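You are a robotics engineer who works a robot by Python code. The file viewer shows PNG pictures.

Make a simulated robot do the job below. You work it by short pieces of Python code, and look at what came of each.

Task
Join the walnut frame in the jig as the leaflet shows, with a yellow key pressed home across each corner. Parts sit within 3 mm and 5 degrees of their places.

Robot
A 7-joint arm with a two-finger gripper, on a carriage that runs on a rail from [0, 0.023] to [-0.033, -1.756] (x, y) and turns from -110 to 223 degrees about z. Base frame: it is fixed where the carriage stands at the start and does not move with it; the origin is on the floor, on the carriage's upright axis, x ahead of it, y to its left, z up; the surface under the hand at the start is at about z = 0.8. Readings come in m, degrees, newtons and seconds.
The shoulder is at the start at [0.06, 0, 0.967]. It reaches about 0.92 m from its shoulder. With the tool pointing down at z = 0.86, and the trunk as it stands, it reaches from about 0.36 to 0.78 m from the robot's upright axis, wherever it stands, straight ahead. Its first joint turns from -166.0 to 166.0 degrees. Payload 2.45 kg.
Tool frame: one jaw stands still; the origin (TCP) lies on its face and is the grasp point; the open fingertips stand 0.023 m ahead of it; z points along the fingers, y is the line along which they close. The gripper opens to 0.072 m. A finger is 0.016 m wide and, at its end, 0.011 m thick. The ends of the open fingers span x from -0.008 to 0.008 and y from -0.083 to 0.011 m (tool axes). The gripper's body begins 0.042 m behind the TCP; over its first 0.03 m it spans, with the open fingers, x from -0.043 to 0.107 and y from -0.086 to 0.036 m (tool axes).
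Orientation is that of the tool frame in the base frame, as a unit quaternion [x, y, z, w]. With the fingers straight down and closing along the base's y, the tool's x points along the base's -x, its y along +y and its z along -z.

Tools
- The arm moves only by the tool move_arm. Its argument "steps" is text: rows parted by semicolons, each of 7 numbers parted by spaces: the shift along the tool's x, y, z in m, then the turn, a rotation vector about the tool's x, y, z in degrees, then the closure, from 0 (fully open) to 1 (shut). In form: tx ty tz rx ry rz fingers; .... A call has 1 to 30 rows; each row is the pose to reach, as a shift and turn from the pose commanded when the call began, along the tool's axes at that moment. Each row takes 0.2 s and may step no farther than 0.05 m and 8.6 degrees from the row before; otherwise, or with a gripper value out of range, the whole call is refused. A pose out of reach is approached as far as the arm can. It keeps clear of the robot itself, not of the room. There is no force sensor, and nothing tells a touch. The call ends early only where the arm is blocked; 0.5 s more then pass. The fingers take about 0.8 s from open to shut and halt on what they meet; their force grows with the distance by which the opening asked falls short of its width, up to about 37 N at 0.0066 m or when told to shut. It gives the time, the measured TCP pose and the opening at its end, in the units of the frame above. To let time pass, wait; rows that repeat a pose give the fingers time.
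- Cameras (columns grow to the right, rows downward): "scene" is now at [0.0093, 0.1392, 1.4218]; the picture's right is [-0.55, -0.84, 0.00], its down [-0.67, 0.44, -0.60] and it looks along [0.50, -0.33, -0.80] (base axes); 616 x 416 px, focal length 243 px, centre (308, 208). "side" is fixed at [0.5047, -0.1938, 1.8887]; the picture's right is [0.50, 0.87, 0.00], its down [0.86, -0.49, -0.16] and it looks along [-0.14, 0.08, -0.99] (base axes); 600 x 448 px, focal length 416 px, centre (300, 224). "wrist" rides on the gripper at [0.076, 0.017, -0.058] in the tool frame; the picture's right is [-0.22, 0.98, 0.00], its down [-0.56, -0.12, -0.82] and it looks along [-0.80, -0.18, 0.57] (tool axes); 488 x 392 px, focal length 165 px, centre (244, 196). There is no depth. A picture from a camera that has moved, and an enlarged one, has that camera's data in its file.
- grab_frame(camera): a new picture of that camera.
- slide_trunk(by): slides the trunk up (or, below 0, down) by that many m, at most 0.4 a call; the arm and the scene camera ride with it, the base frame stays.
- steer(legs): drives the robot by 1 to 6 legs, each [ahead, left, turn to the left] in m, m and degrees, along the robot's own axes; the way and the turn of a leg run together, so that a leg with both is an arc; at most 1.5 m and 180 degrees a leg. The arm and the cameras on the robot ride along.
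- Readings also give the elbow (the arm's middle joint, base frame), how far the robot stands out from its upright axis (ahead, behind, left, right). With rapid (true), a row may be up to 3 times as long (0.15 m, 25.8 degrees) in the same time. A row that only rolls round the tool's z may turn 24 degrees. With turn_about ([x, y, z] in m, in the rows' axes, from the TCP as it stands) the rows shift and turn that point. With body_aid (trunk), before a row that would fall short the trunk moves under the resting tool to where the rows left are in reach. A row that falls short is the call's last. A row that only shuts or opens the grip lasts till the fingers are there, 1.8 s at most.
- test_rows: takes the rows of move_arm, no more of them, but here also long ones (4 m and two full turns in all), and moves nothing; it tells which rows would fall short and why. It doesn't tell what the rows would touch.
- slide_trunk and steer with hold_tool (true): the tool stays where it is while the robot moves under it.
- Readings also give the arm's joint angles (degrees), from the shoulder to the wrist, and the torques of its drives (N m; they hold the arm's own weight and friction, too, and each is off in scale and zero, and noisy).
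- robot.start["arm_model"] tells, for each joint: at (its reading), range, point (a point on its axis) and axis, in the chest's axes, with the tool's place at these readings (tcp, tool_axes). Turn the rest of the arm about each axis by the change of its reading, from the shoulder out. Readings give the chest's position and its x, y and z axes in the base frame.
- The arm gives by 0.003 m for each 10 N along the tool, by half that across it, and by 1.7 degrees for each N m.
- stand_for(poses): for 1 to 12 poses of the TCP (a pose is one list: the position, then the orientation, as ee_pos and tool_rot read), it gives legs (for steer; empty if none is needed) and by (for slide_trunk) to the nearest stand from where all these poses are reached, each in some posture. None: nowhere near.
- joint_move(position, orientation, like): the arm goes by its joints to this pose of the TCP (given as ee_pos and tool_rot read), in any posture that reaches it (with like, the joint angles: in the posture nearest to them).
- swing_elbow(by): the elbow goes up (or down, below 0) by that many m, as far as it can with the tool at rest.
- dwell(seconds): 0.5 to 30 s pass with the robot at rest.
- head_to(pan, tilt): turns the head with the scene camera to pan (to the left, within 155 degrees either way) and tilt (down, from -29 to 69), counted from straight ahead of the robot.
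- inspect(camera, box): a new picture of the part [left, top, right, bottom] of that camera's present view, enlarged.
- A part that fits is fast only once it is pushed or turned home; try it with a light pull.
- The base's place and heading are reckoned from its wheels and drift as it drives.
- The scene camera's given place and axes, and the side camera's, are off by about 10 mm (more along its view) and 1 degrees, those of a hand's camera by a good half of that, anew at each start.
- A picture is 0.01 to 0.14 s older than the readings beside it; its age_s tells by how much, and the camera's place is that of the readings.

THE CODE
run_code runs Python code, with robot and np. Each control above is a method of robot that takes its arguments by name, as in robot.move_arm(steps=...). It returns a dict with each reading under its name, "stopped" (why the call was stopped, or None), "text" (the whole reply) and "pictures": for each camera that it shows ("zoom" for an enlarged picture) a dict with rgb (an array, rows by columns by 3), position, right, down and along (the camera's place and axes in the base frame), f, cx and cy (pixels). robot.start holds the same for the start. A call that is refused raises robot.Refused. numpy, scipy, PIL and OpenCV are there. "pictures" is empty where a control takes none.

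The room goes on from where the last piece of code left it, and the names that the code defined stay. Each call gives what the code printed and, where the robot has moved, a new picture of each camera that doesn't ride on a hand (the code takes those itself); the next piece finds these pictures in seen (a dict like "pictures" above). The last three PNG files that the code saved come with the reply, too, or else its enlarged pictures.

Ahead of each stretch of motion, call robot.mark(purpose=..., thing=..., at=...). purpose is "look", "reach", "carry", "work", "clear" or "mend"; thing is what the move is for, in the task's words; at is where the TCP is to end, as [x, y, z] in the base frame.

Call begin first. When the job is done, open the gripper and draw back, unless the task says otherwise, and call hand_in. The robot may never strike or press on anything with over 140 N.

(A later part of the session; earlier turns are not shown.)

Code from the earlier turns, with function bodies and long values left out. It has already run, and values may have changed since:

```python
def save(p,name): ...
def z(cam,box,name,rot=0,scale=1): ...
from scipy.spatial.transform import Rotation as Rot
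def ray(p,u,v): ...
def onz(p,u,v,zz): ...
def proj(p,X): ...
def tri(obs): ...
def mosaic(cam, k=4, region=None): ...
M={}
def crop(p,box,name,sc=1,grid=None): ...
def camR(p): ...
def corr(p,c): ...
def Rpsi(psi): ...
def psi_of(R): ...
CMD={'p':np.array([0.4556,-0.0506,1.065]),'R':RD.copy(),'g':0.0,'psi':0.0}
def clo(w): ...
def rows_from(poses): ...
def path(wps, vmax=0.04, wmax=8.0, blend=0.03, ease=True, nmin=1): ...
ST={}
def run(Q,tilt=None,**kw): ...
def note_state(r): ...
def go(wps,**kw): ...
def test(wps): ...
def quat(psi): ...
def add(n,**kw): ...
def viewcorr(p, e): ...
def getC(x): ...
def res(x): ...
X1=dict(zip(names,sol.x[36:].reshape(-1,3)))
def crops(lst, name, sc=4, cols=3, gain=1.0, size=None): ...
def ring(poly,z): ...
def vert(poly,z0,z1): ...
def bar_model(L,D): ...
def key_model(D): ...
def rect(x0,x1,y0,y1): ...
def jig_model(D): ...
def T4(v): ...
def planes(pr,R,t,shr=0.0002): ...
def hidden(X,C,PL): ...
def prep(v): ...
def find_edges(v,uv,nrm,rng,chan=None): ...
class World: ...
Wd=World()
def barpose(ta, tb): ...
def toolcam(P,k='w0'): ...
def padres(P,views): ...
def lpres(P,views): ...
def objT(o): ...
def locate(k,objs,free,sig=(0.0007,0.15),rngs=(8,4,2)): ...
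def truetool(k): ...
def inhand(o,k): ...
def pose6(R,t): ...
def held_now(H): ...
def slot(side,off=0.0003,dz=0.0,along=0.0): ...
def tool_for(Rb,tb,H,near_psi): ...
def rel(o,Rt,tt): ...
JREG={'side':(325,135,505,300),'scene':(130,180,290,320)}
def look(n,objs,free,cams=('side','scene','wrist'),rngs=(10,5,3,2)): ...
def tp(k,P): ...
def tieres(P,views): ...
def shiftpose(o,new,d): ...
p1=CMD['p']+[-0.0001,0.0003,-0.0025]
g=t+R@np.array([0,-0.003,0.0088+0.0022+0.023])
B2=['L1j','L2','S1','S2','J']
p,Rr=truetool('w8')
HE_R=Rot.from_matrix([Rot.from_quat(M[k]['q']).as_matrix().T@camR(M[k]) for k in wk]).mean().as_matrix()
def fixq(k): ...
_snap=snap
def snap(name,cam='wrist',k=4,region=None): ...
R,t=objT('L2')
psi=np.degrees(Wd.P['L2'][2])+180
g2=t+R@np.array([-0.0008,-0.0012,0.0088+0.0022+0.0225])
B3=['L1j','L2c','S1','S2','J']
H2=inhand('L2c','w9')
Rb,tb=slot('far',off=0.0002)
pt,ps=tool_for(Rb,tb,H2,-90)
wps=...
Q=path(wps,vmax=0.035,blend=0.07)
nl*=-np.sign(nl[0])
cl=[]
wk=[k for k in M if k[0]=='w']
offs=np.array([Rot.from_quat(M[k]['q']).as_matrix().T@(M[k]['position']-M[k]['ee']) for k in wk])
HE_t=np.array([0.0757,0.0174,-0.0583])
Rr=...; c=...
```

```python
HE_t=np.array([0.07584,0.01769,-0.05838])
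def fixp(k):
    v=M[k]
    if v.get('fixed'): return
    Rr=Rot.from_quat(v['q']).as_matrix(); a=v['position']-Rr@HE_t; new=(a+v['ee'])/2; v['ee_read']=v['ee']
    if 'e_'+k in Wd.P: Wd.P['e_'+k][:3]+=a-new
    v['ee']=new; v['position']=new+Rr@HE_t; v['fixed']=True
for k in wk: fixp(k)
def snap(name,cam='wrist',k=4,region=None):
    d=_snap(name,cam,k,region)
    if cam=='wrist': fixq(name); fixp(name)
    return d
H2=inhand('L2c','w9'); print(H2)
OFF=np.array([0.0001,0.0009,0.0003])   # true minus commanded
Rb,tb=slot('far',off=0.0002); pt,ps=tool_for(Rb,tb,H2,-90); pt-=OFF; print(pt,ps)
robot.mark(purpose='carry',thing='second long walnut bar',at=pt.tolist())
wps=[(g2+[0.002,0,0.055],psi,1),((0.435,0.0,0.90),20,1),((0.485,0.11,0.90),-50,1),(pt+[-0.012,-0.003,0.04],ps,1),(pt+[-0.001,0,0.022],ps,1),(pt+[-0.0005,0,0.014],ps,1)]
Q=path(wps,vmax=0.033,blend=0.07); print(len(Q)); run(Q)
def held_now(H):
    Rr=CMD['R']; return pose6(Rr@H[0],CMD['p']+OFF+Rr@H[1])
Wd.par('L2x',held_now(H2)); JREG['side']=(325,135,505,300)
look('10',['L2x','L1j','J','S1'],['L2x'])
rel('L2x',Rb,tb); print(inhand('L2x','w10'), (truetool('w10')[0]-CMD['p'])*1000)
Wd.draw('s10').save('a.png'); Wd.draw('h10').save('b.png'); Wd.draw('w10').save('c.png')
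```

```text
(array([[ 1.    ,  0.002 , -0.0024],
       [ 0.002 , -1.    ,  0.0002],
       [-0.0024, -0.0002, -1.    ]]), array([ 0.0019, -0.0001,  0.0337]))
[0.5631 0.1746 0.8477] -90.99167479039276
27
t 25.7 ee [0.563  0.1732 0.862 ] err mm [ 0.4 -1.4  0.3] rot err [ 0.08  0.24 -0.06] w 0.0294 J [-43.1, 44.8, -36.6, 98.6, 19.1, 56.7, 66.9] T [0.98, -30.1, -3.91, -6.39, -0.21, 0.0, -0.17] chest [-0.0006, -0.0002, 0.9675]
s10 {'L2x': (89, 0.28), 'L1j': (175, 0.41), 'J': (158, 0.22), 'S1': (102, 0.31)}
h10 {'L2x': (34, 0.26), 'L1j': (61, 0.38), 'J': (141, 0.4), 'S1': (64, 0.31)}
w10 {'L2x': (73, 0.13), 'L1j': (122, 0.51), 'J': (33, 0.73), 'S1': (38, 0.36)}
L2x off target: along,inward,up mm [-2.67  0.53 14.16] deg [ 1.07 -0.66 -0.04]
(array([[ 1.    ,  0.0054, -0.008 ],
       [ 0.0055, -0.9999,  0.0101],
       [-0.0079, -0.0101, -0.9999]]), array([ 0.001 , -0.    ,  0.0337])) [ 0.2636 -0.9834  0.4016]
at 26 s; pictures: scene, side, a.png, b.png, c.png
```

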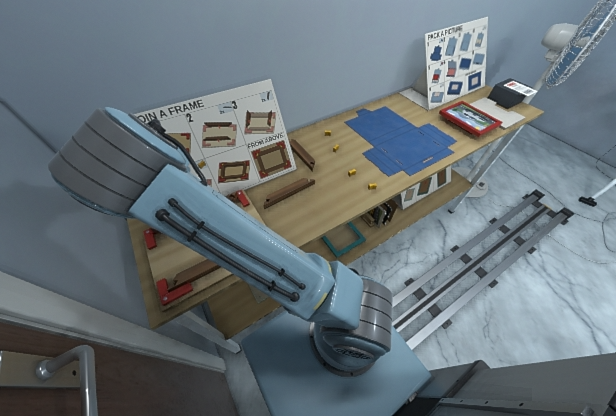

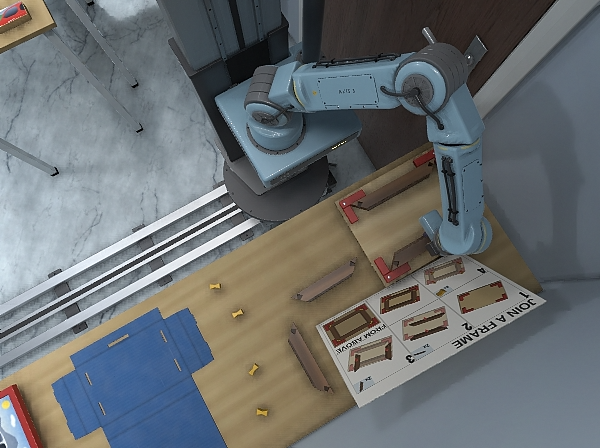

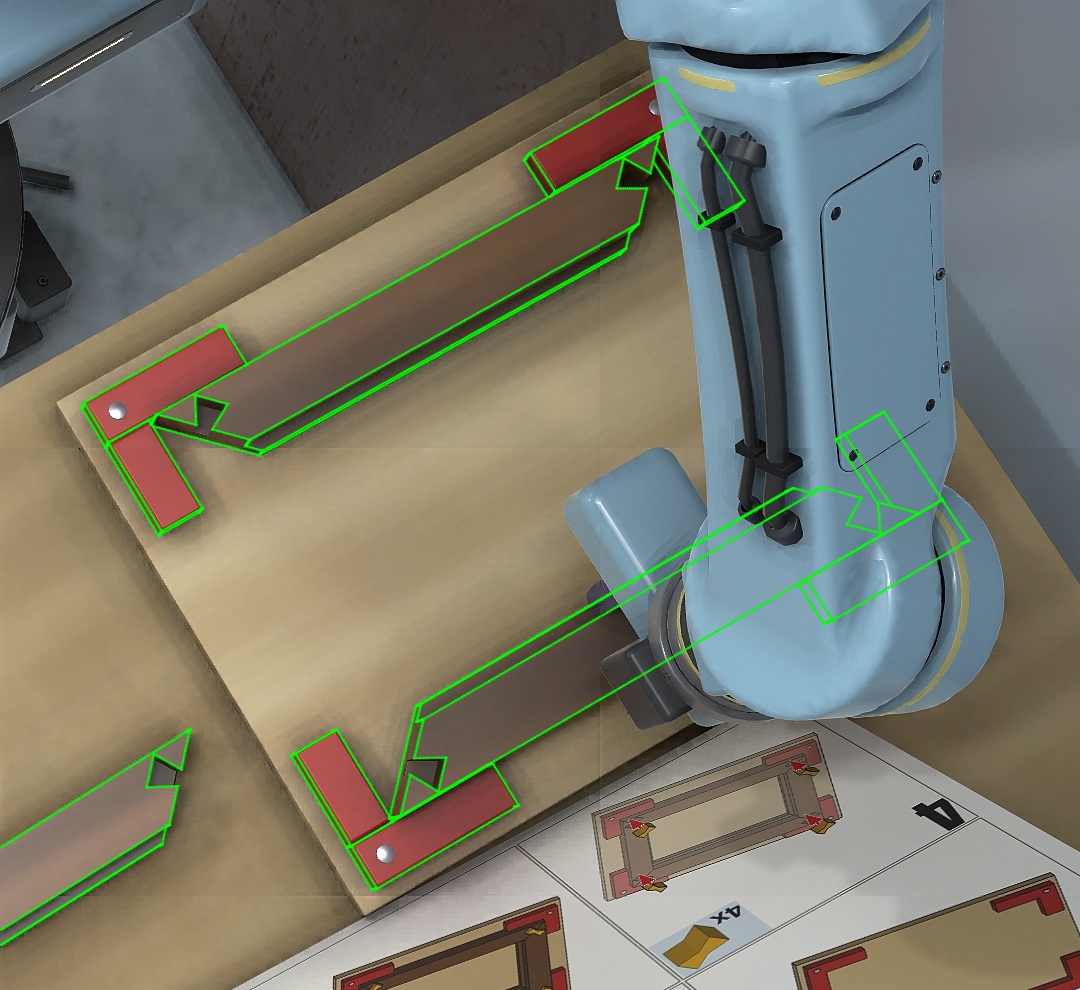

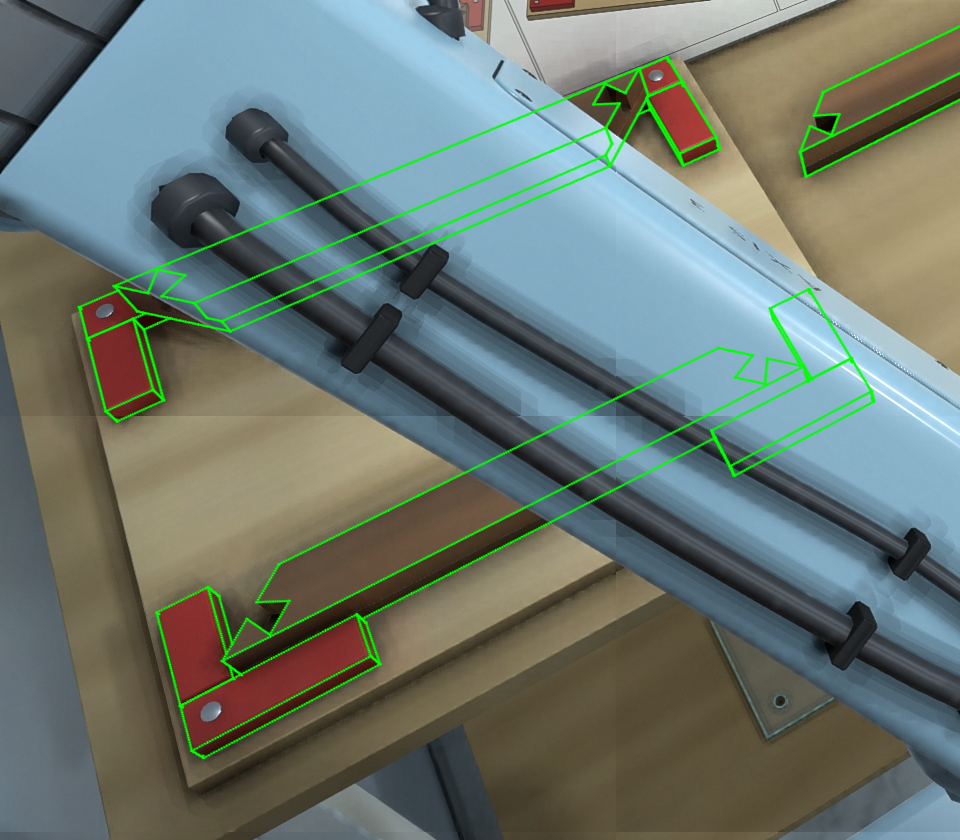

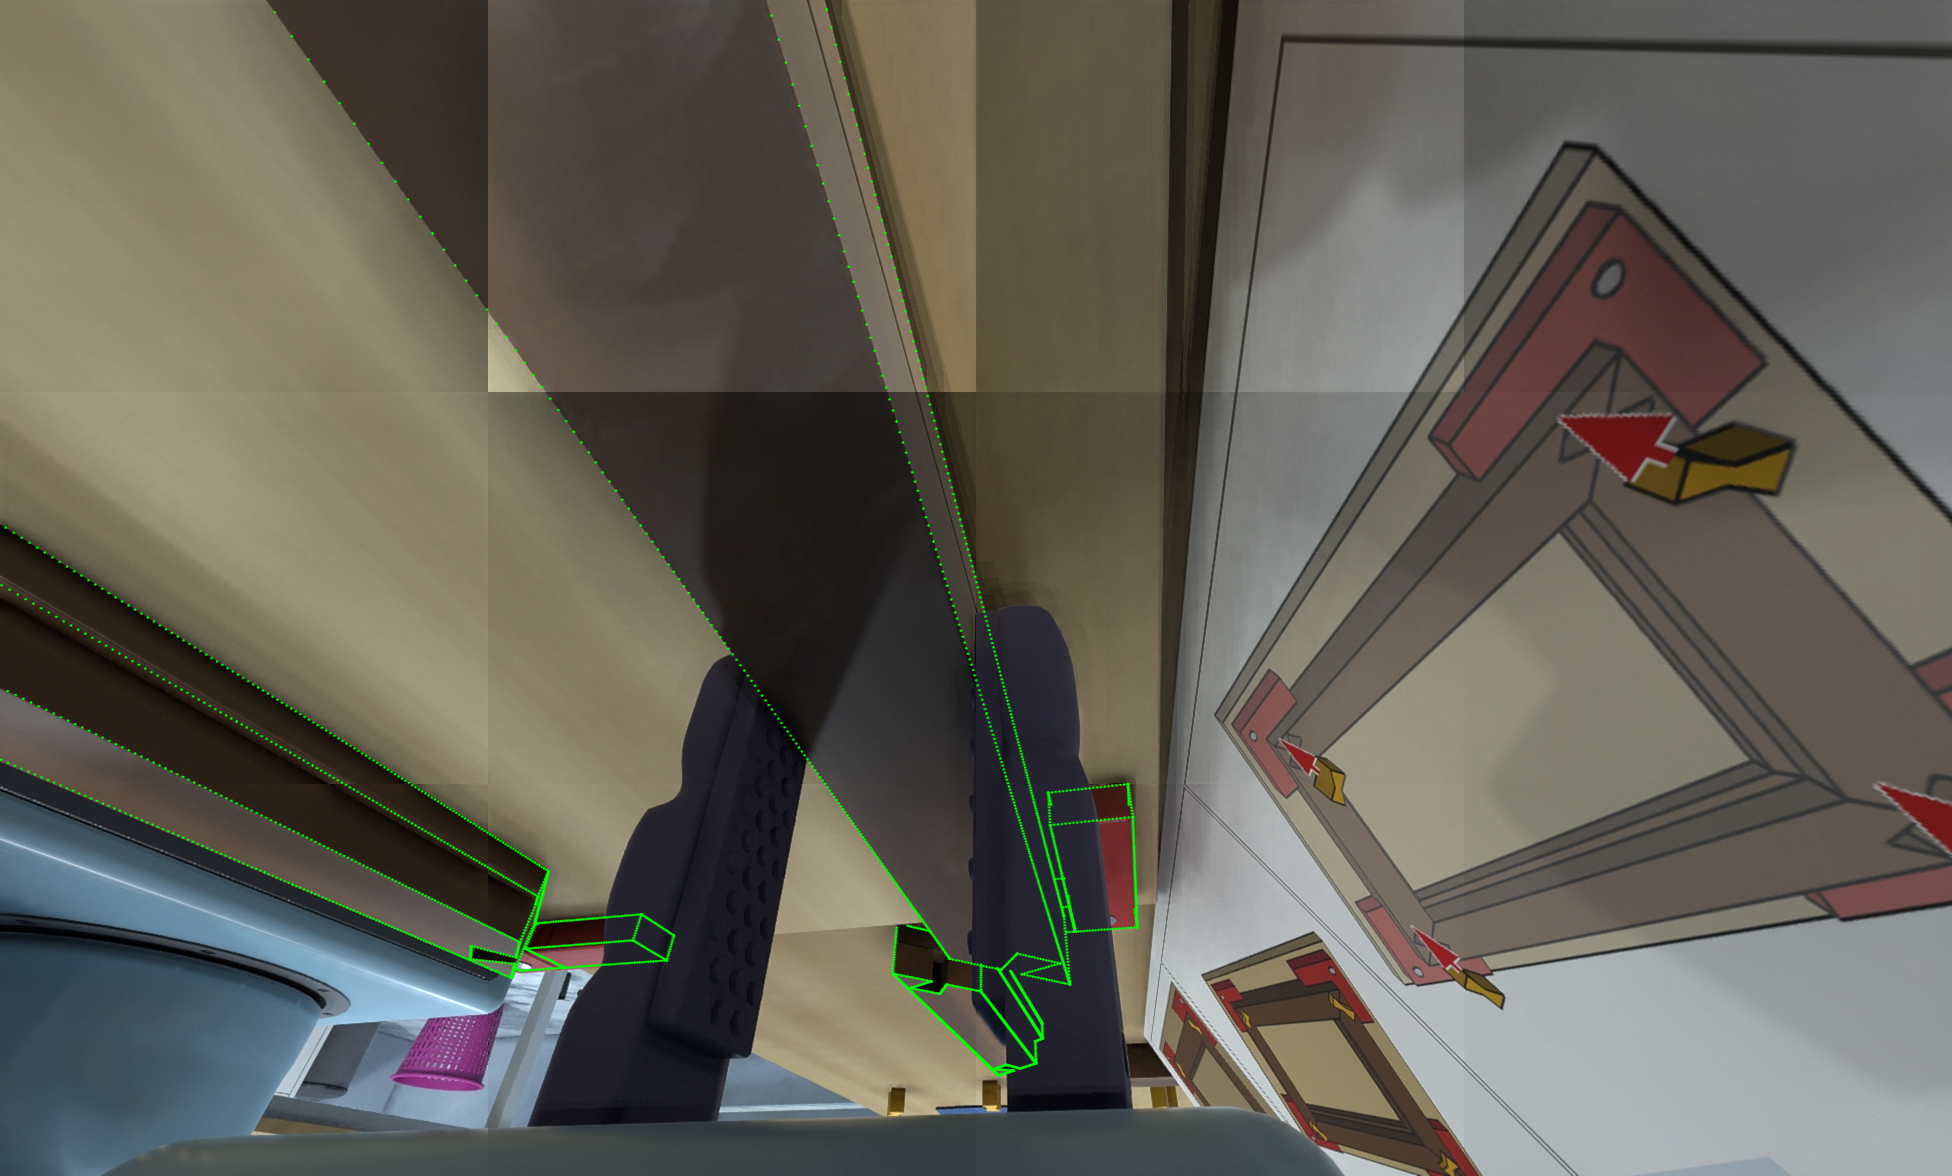

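```python
print(ST['elbow'])
p0=CMD['p'].copy(); ps=CMD['psi']; dy=np.array([0.0003,0.0026,0])
run([np.r_[p0+dy,ps,1],np.r_[p0+dy+[0,0,-0.002],ps,1],np.r_[p0+dy+[0,0,-0.006],ps,1],np.r_[p0+dy+[0,0,-0.010],ps,1],np.r_[p0+dy+[0,0,-0.0132],ps,1]])
v=Wd.P['L2x'].copy(); v[:3]+=CMD['p']-p0; v[4:]=0; Wd.par('L2y',v,[1,1,1,1,0.003,0.003])
look('11',['L2y','L1j','J','S1'],['L2y'],rngs=(6,3,2))
rel('L2y',Rb,tb); print(inhand('L2y','w11'), (truetool('w11')[0]-CMD['p'])*1000,ST['elbow'])
Wd.draw('s11').save('a.png')
```

```text
[0.3003, 0.1958, 1.2359]
t 27.0 ee [0.563  0.1762 0.8481] err mm [ 0.1 -1.  -0.4] rot err [ 0.    0.16 -0.06] w 0.0294 J [-43.0, 45.9, -35.9, 98.8, 20.6, 55.0, 67.0] T [0.28, -30.14, -3.54, -6.25, -0.05, 0.1, -0.12] chest [-0.0006, -0.0002, 0.9675]
s11 {'L2y': (88, 0.24), 'L1j': (175, 0.41), 'J': (160, 0.22), 'S1': (102, 0.31)}
h11 {'L2y': (37, 0.25), 'L1j': (59, 0.45), 'J': (148, 0.23), 'S1': (64, 0.3)}
w11 {'L2y': (74, 0.15), 'L1j': (54, 0.81), 'J': (32, 0.74), 'S1': (38, 0.27)}
L2y off target: along,inward,up mm [ 0.52 -0.4   0.93] deg [ 0.26 -0.22 -0.01]
(array([[ 1.    ,  0.0054, -0.0078],
       [ 0.0054, -1.    ,  0.0035],
       [-0.0077, -0.0036, -1.    ]]), array([0.001 , 0.0002, 0.0334])) [ 0.509  -0.1837  0.1346] [0.3034, 0.1968, 1.2262]
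at 27 s; pictures: scene, side, a.png
```

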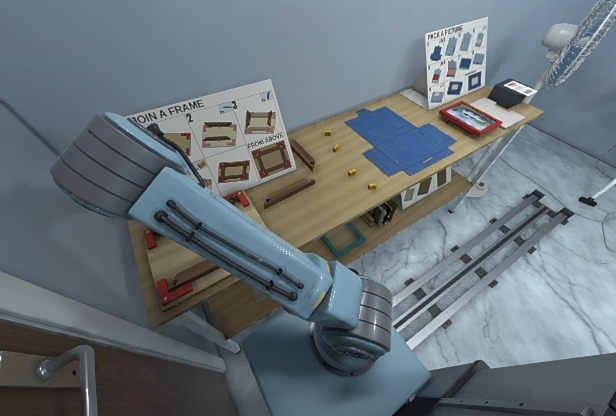

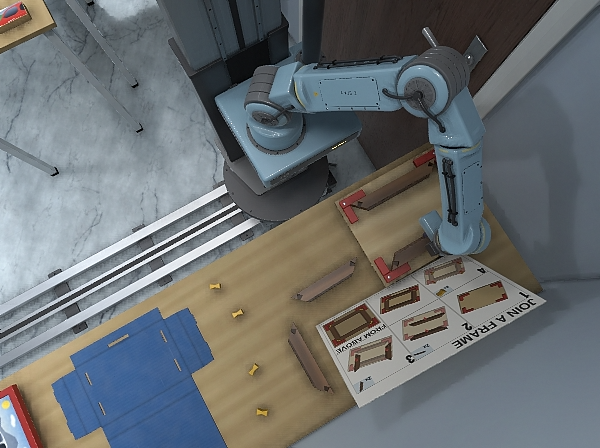

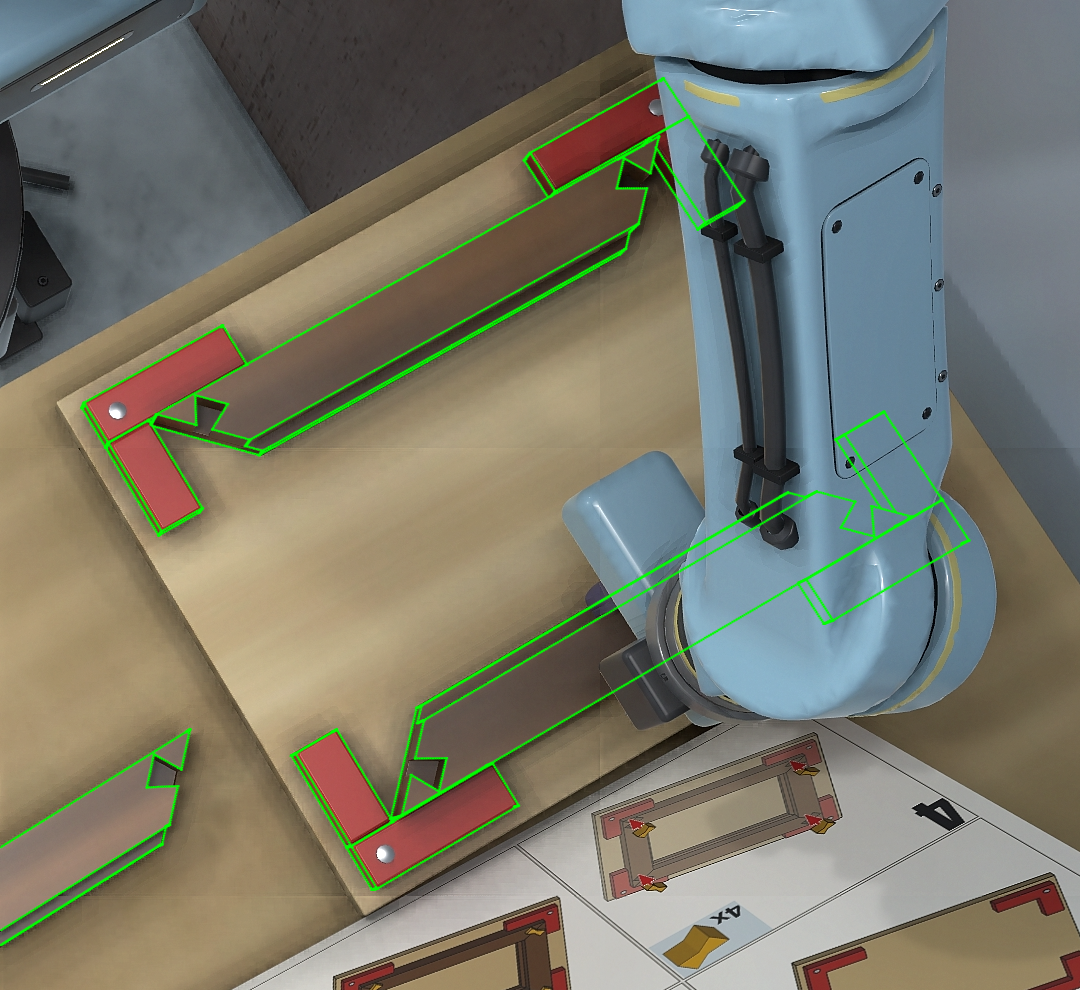

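```python
p1=CMD['p']+[-0.0003,-0.0003,-0.0013]; ps=CMD['psi']
run([np.r_[p1,ps,1],np.r_[p1,ps,1]])
robot.mark(purpose='clear',thing='second long walnut bar',at=(p1+[0,0,0.04]).tolist())
c=clo(0.040)
run([np.r_[p1,ps,c],np.r_[p1+[0.002,0,0.003],ps,c],np.r_[p1+[0.003,0,0.018],ps,c]])
R,t=objT('S1'); psi=np.degrees(Wd.P['S1'][2]); Wt=Wd.P['bar'][0]
g=t+R@np.array([0,Wt+0.003,0.0088+0.0022+0.023])-OFF
robot.mark(purpose='reach',thing='first short walnut bar',at=g.tolist())
go([(p1+[-0.002,-0.01,0.045],ps,c),(g+[0,0.01,0.052],psi,c),(g+[0,0,0.02],psi,c)],blend=0.05)
Wd.par('L2j',[*Wd.P['L2y'][:2],Wd.P['L2y'][3]])
B4=['L1j','L2j','S1','S2','J','K1','K2','K3','K4']
JREG['side']=(240,135,505,320)
look('12',B4,['L2j','L1j','S1']); rel('L1j',*slot('near',0)); rel('L2j',*slot('far',0)); Wd.show(['S1','e_w12'])
R,t=objT('S1');p,Rr=truetool('w12'); print('tool in bar frame',R.T@(p-t)*1000,psi_of(Rr),(p-CMD['p'])*1000)
Wd.draw('s12').save('a.png'); Wd.draw('w12').save('b.png')
```

```text
t 27.5 ee [0.5632 0.1767 0.8465] err mm [ 0.6 -0.2 -0.7] rot err [-0.16  0.16  0.18] w 0.0294 J [-43.1, 46.1, -35.9, 98.7, 20.5, 55.0, 67.1] T [0.47, -28.89, -3.95, -6.3, -0.05, 0.09, -0.07] chest [-0.0007, -0.0001, 0.9675]
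t 28.7 ee [0.5665 0.1758 0.8645] err mm [ 0.9 -1.1 -0.7] rot err [-0.   -0.16  0.02] w 0.0398 J [-43.3, 44.7, -36.8, 97.7, 18.5, 57.4, 67.3] T [0.5, -28.06, -3.71, -6.56, -0.15, 0.14, -0.08] chest [-0.0007, -0.0002, 0.9675]
t 31.2 ee [ 0.5155 -0.1034  0.8532] err mm [-2.9  1.6 -1.9] rot err [-0.16  0.16 -0.06] w 0.0398 J [-11.7, 38.1, -33.4, 112.6, 20.7, 45.2, 35.3] T [0.67, -25.83, -2.93, -5.31, -0.07, -0.07, -0.06] chest [-0.0008, -0.0002, 0.9675]
s12 {'L1j': (88, 0.55), 'L2j': (177, 0.7), 'S1': (58, 0.45), 'J': (201, 0.19), 'K2': (6, 0.63)}
h12 {'L1j': (120, 0.15), 'L2j': (179, 0.39), 'S1': (11, 1.27), 'J': (222, 0.55)}
w12 {'S1': (78, 0.95), 'S2': (69, 0.31), 'K1': (20, 0.24), 'K2': (24, 0.31), 'K3': (25, 0.23), 'K4': (36, 0.41)}
L1j off target: along,inward,up mm [-0.15  0.33  0.  ] deg [ 0.    0.   -0.46]
L2j off target: along,inward,up mm [0.32 0.63 0.  ] deg [0.   0.   0.13]
S1 [  487.13  -104.37 -1572.06] +- [0.12 0.13 1.2 ]
e_w12 [ 2.25 -0.77  0.85  1.88  0.15  1.77] +- [0.14 0.17 0.13 0.65 0.68 0.53]
tool in bar frame [-0.714  30.1406 53.1007] -89.11450125566552 [-1.135   1.3314 -0.5993]
at 31 s; pictures: scene, side, a.png, b.png
```

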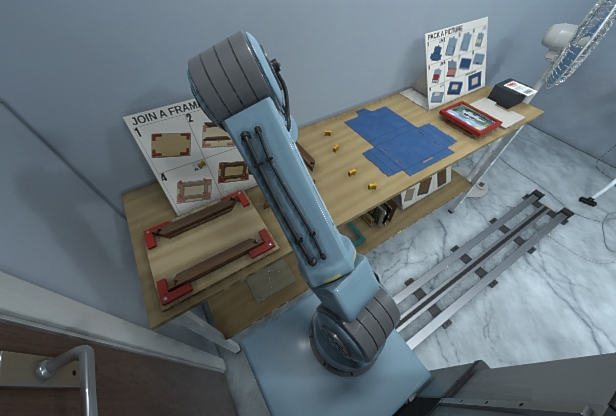

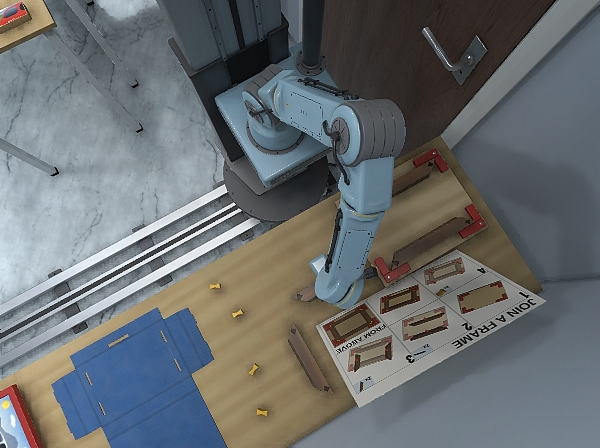

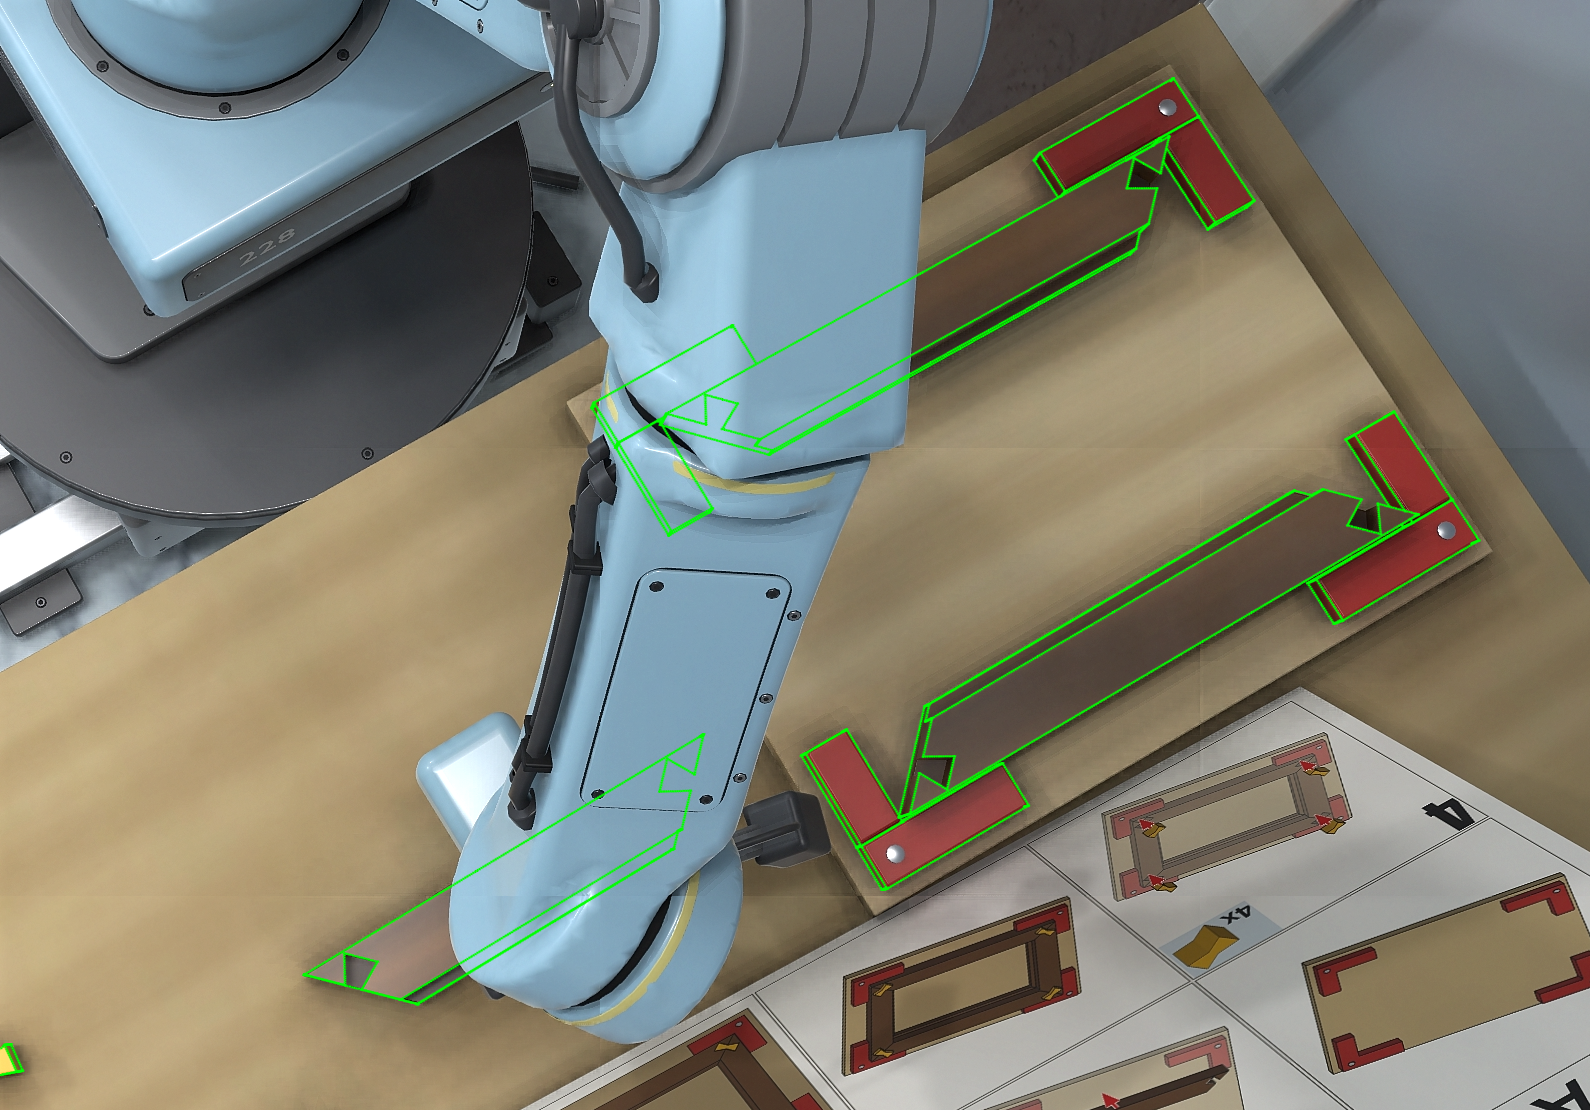

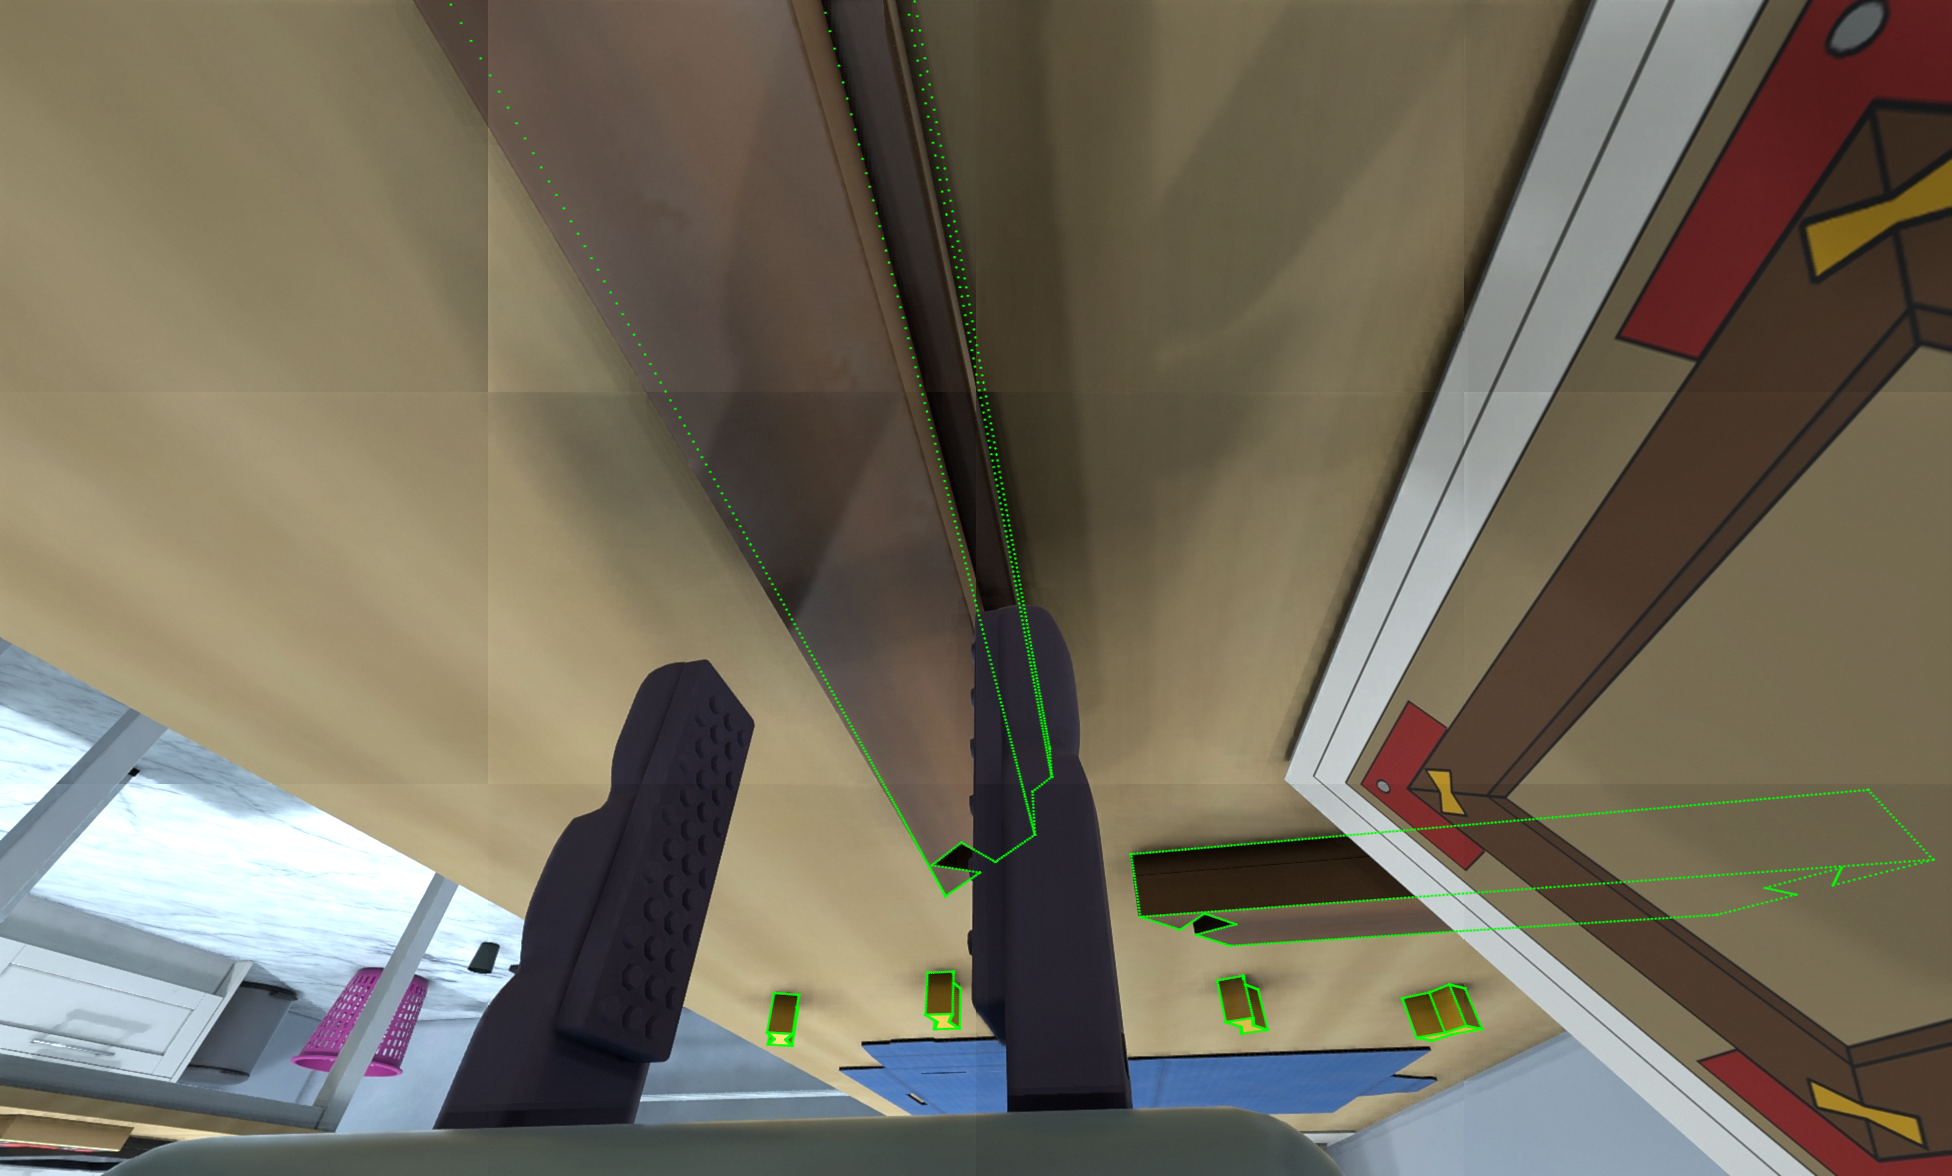

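```python
Wd.P['S1']=np.array([0.48606,-0.10457,-1.55709])
def seed(k):
    v=M[k]; Wd.P['e_'+k][:3]=0.6*(v['cmd'][0]+OFF-v['ee']); Wd.P['e_'+k][3:]=0
seed('w12')
for r in (14,8,4,2):
    Wd.match('w12',r); Wd.fit([],['w12'],verbose=(r==2))
R,t=objT('S1');p,Rr=truetool('w12'); print('tool in bar frame',R.T@(p-t)*1000,psi_of(Rr),(p-CMD['p'])*1000,Wd.P['e_w12']*1000)
best=[]
for dx in(-0.001,-0.0005,0,0.0005,0.001,0.0015):
    v0=Wd.P['L2j'].copy(); Wd.P['L2j'][0]+=dx; Wd.refine(['L2j'],['s12','h12'],(3,2)); rel('L2j',*slot('far',0)); Wd.P['L2j']=v0
Wd.draw('w12',box=(300,0,1600,1176)).save('a.png'); Wd.draw('s12',box=(860,450,1460,880),sc=2.8).save('b.png')
```

```text
w12 {'S1': (97, 0.56), 'S2': (67, 0.2), 'K1': (20, 0.41), 'K2': (24, 0.29), 'K3': (25, 0.22), 'K4': (36, 0.63)}
tool in bar frame [-0.2374 31.4563 52.6142] -89.16052645947207 [-0.8925  1.1194 -1.0858] [ 2.4909 -0.9868  0.3617 -0.3501 -0.0237  0.9684]
s12 {'L1j': (88, 0.55), 'L2j': (177, 0.7), 'S1': (58, 0.49), 'J': (200, 0.18), 'K2': (6, 0.63)}
h12 {'L1j': (120, 0.16), 'L2j': (179, 0.38), 'S1': (11, 0.6), 'J': (224, 0.54)}
L2j off target: along,inward,up mm [0.32 0.63 0.  ] deg [0.   0.   0.12]
s12 {'L1j': (88, 0.55), 'L2j': (177, 0.7), 'S1': (58, 0.49), 'J': (201, 0.19), 'K2': (6, 0.63)}
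h12 {'L1j': (120, 0.15), 'L2j': (179, 0.38), 'S1': (11, 0.61), 'J': (222, 0.55)}
L2j off target: along,inward,up mm [0.32 0.63 0.  ] deg [0.   0.   0.12]
s12 {'L1j': (88, 0.55), 'L2j': (177, 0.71), 'S1': (58, 0.49), 'J': (201, 0.19), 'K2': (6, 0.63)}
h12 {'L1j': (120, 0.15), 'L2j': (179, 0.39), 'S1': (11, 0.61), 'J': (222, 0.55)}
L2j off target: along,inward,up mm [0.32 0.63 0.  ] deg [0.   0.   0.12]
s12 {'L1j': (88, 0.55), 'L2j': (177, 0.7), 'S1': (58, 0.49), 'J': (201, 0.19), 'K2': (6, 0.63)}
h12 {'L1j': (120, 0.15), 'L2j': (179, 0.39), 'S1': (11, 0.61), 'J': (222, 0.55)}
L2j off target: along,inward,up mm [0.32 0.63 0.  ] deg [0.   0.   0.12]
s12 {'L1j': (88, 0.55), 'L2j': (177, 0.71), 'S1': (58, 0.49), 'J': (201, 0.19), 'K2': (6, 0.63)}
h12 {'L1j': (120, 0.16), 'L2j': (180, 0.38), 'S1': (11, 0.61), 'J': (222, 0.54)}
L2j off target: along,inward,up mm [0.32 0.63 0.  ] deg [0.   0.   0.12]
s12 {'L1j': (88, 0.55), 'L2j': (177, 0.72), 'S1': (58, 0.49), 'J': (201, 0.19), 'K2': (6, 0.63)}
h12 {'L1j': (120, 0.16), 'L2j': (180, 0.38), 'S1': (11, 0.61), 'J': (221, 0.54)}
L2j off target: along,inward,up mm [0.32 0.63 0.  ] deg [0.   0.   0.12]
at 31 s; pictures: a.png, b.png
```

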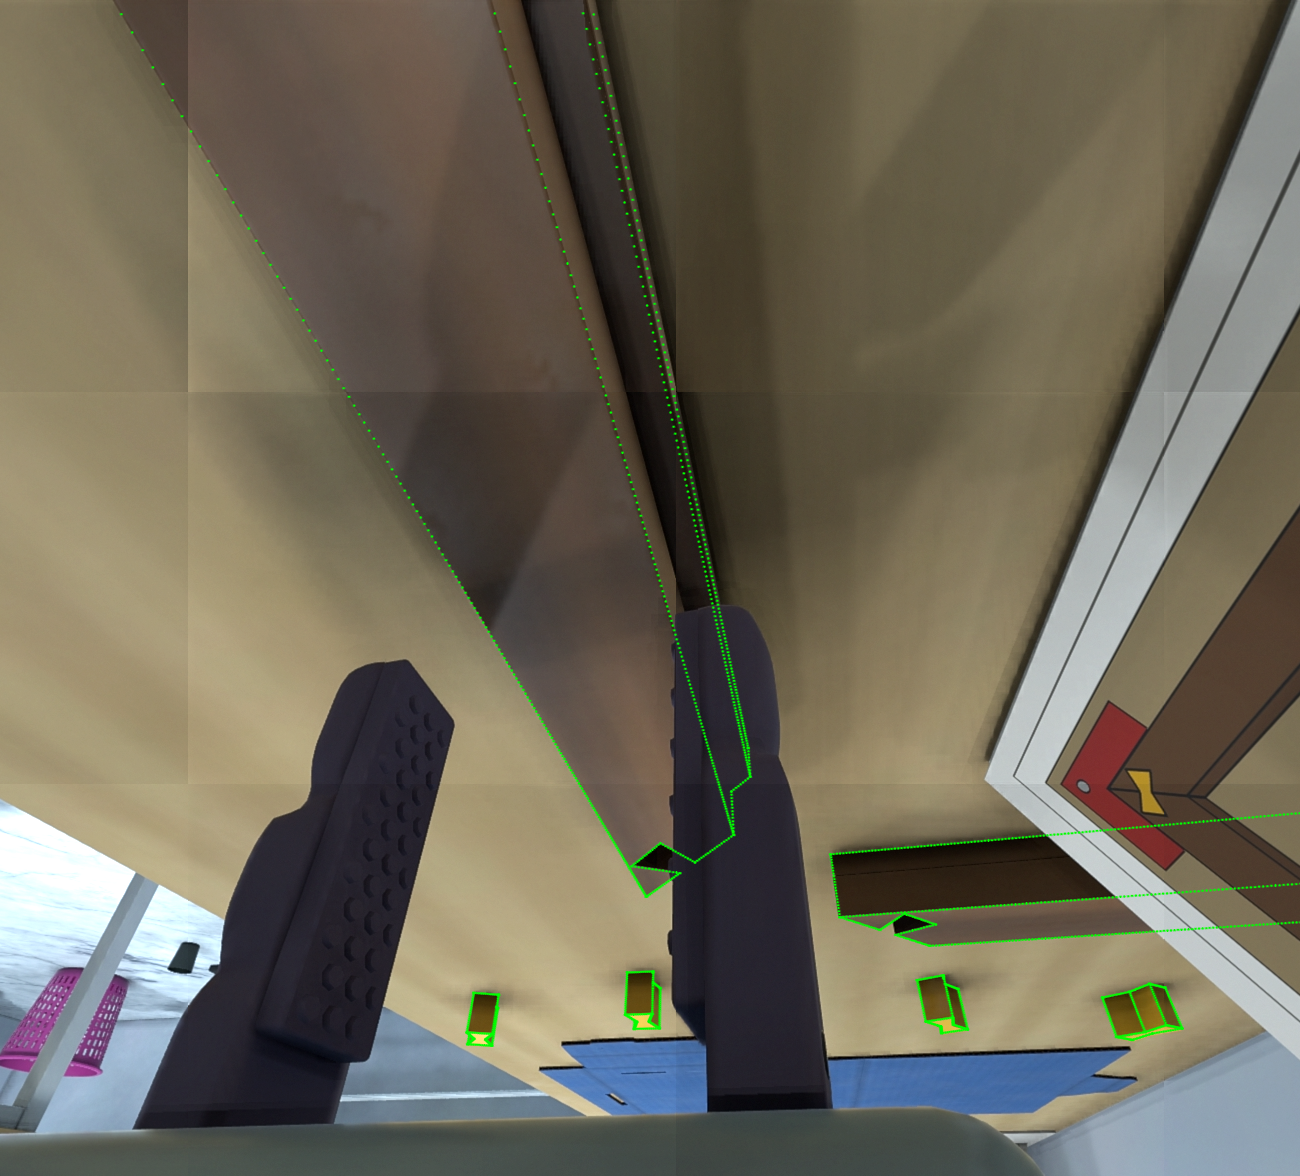

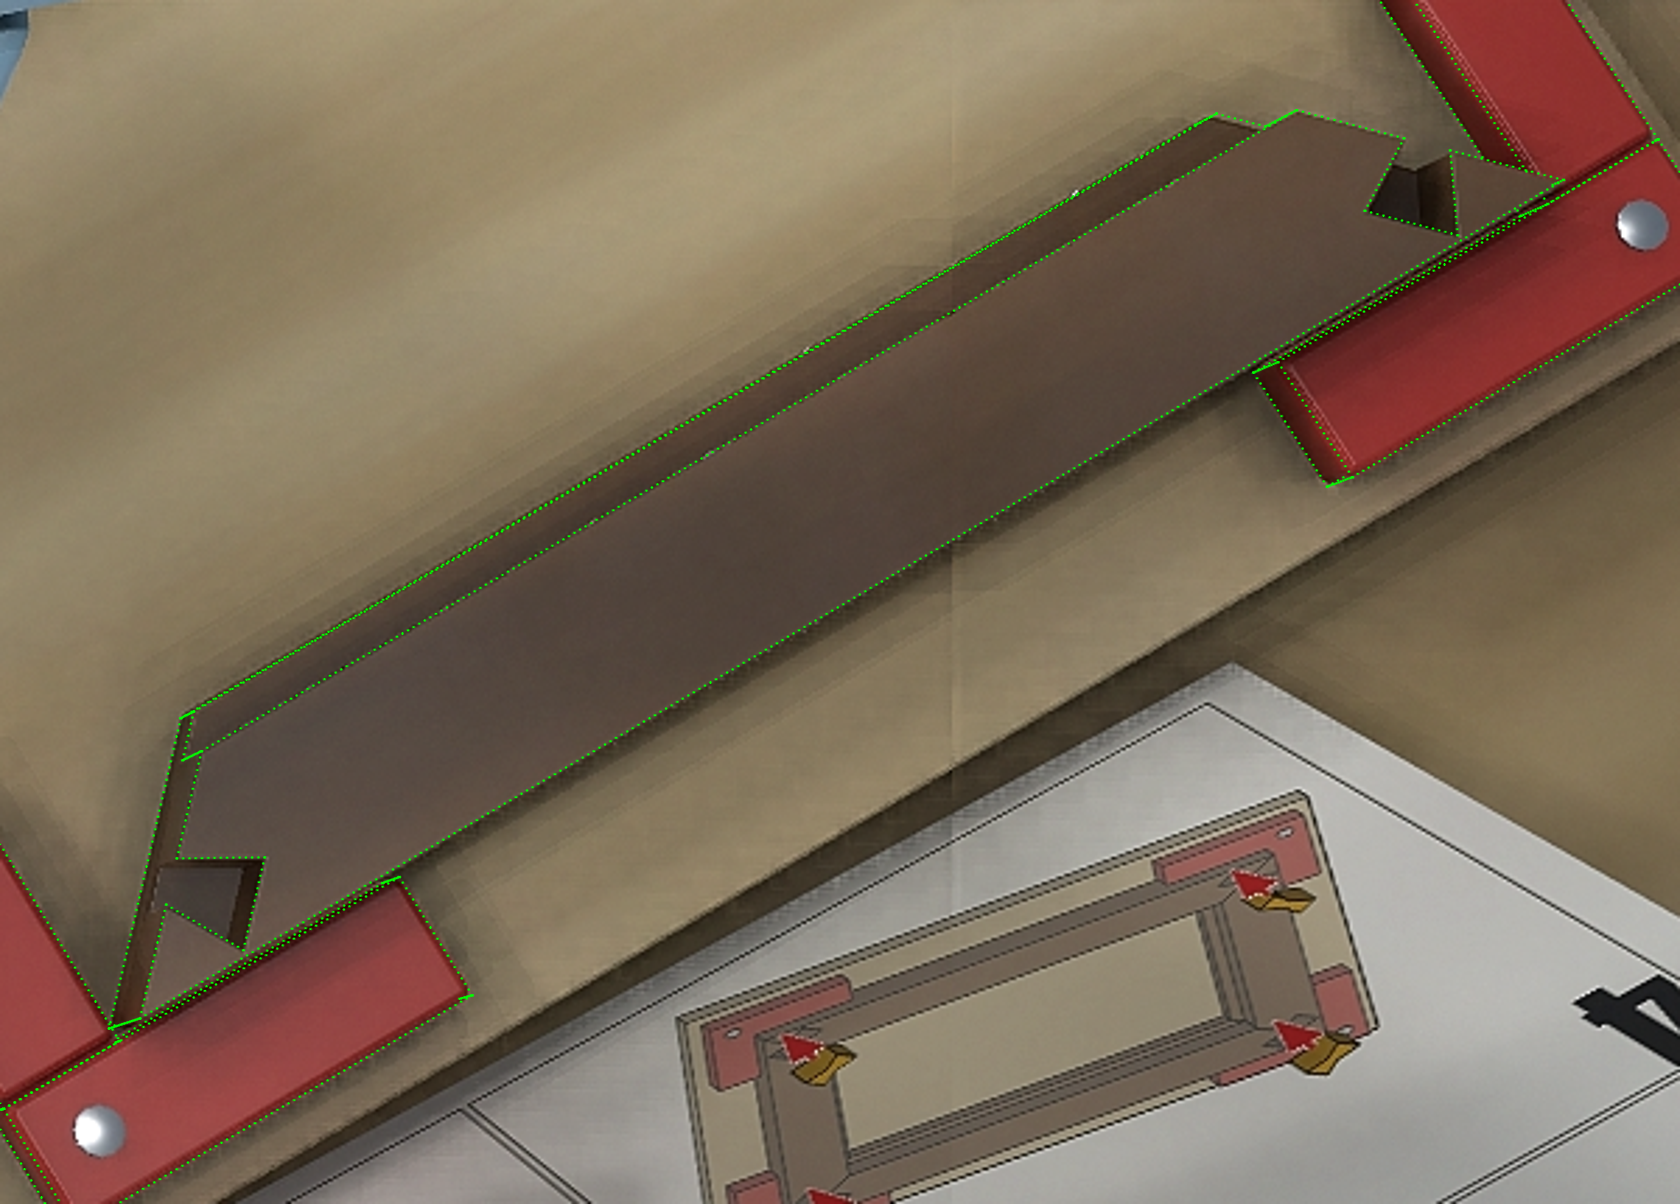

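```python
R,t=objT('S1'); psi=np.degrees(Wd.P['S1'][2]); c=CMD['g']; p0=CMD['p'].copy()
g2=p0+[-0.0008,0,-0.0188]
robot.mark(purpose='reach',thing='first short walnut bar',at=g2.tolist())
run([np.r_[p0+[0.0003,0,-0.008],psi,c],np.r_[p0+[0.0003,0,-0.016],psi,c],np.r_[p0+[0,0,-0.0188],psi,c],np.r_[g2,psi,1],np.r_[g2,psi,1]])
Wd.par('S1c',Wd.P['S1']); snap('w13'); Wd.addview('w13',['S1c','S2','K1','K2','K3','K4'],(0.0007,0.15)); seed('w13')
snap('s13','side',6,(270,240,370,315)); Wd.addview('s13',['S1c'])
for r in (14,8,4,2):
    for k in('w13','s13'): Wd.match(k,r if k[0]=='w' else min(r,4))
    Wd.fit(['S1c'],['w13','s13'],verbose=(r==2))
H3=inhand('S1c','w13'); print(H3,(truetool('w13')[0]-CMD['p'])*1000); Wd.show(['S1c','S1'])
Wd.draw('w13',box=(100,0,1600,1176)).save('a.png')
```

```text
t 33.1 ee [ 0.5169 -0.1048  0.8349] err mm [-0.7  0.2 -1.4] rot err [-0.16  0.16 -0.06] w 0.0288 J [-10.5, 39.9, -31.9, 113.1, 23.2, 42.6, 34.6] T [0.79, -25.51, -3.08, -5.25, -0.17, -0.01, -0.06] chest [-0.0007, -0.0002, 0.9675]
w13 {'S1c': (96, 0.44), 'S2': (70, 0.35), 'K1': (19, 0.27), 'K2': (24, 0.26), 'K3': (28, 0.18), 'K4': (37, 0.64)}
s13 {'S1c': (58, 0.36)}
(array([[-1.    , -0.0007, -0.0029],
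       [-0.0007,  1.    , -0.0015],
       [ 0.0029, -0.0015, -1.    ]]), array([ 0.0005, -0.0291,  0.0341])) [-0.5712  0.7443 -0.8484]
S1c [  487.92  -104.31 -1558.24] +- [0.11 0.14 0.95]
S1 [  486.06  -104.57 -1557.09] +- [0.]
at 33 s; pictures: scene, side, a.png
```

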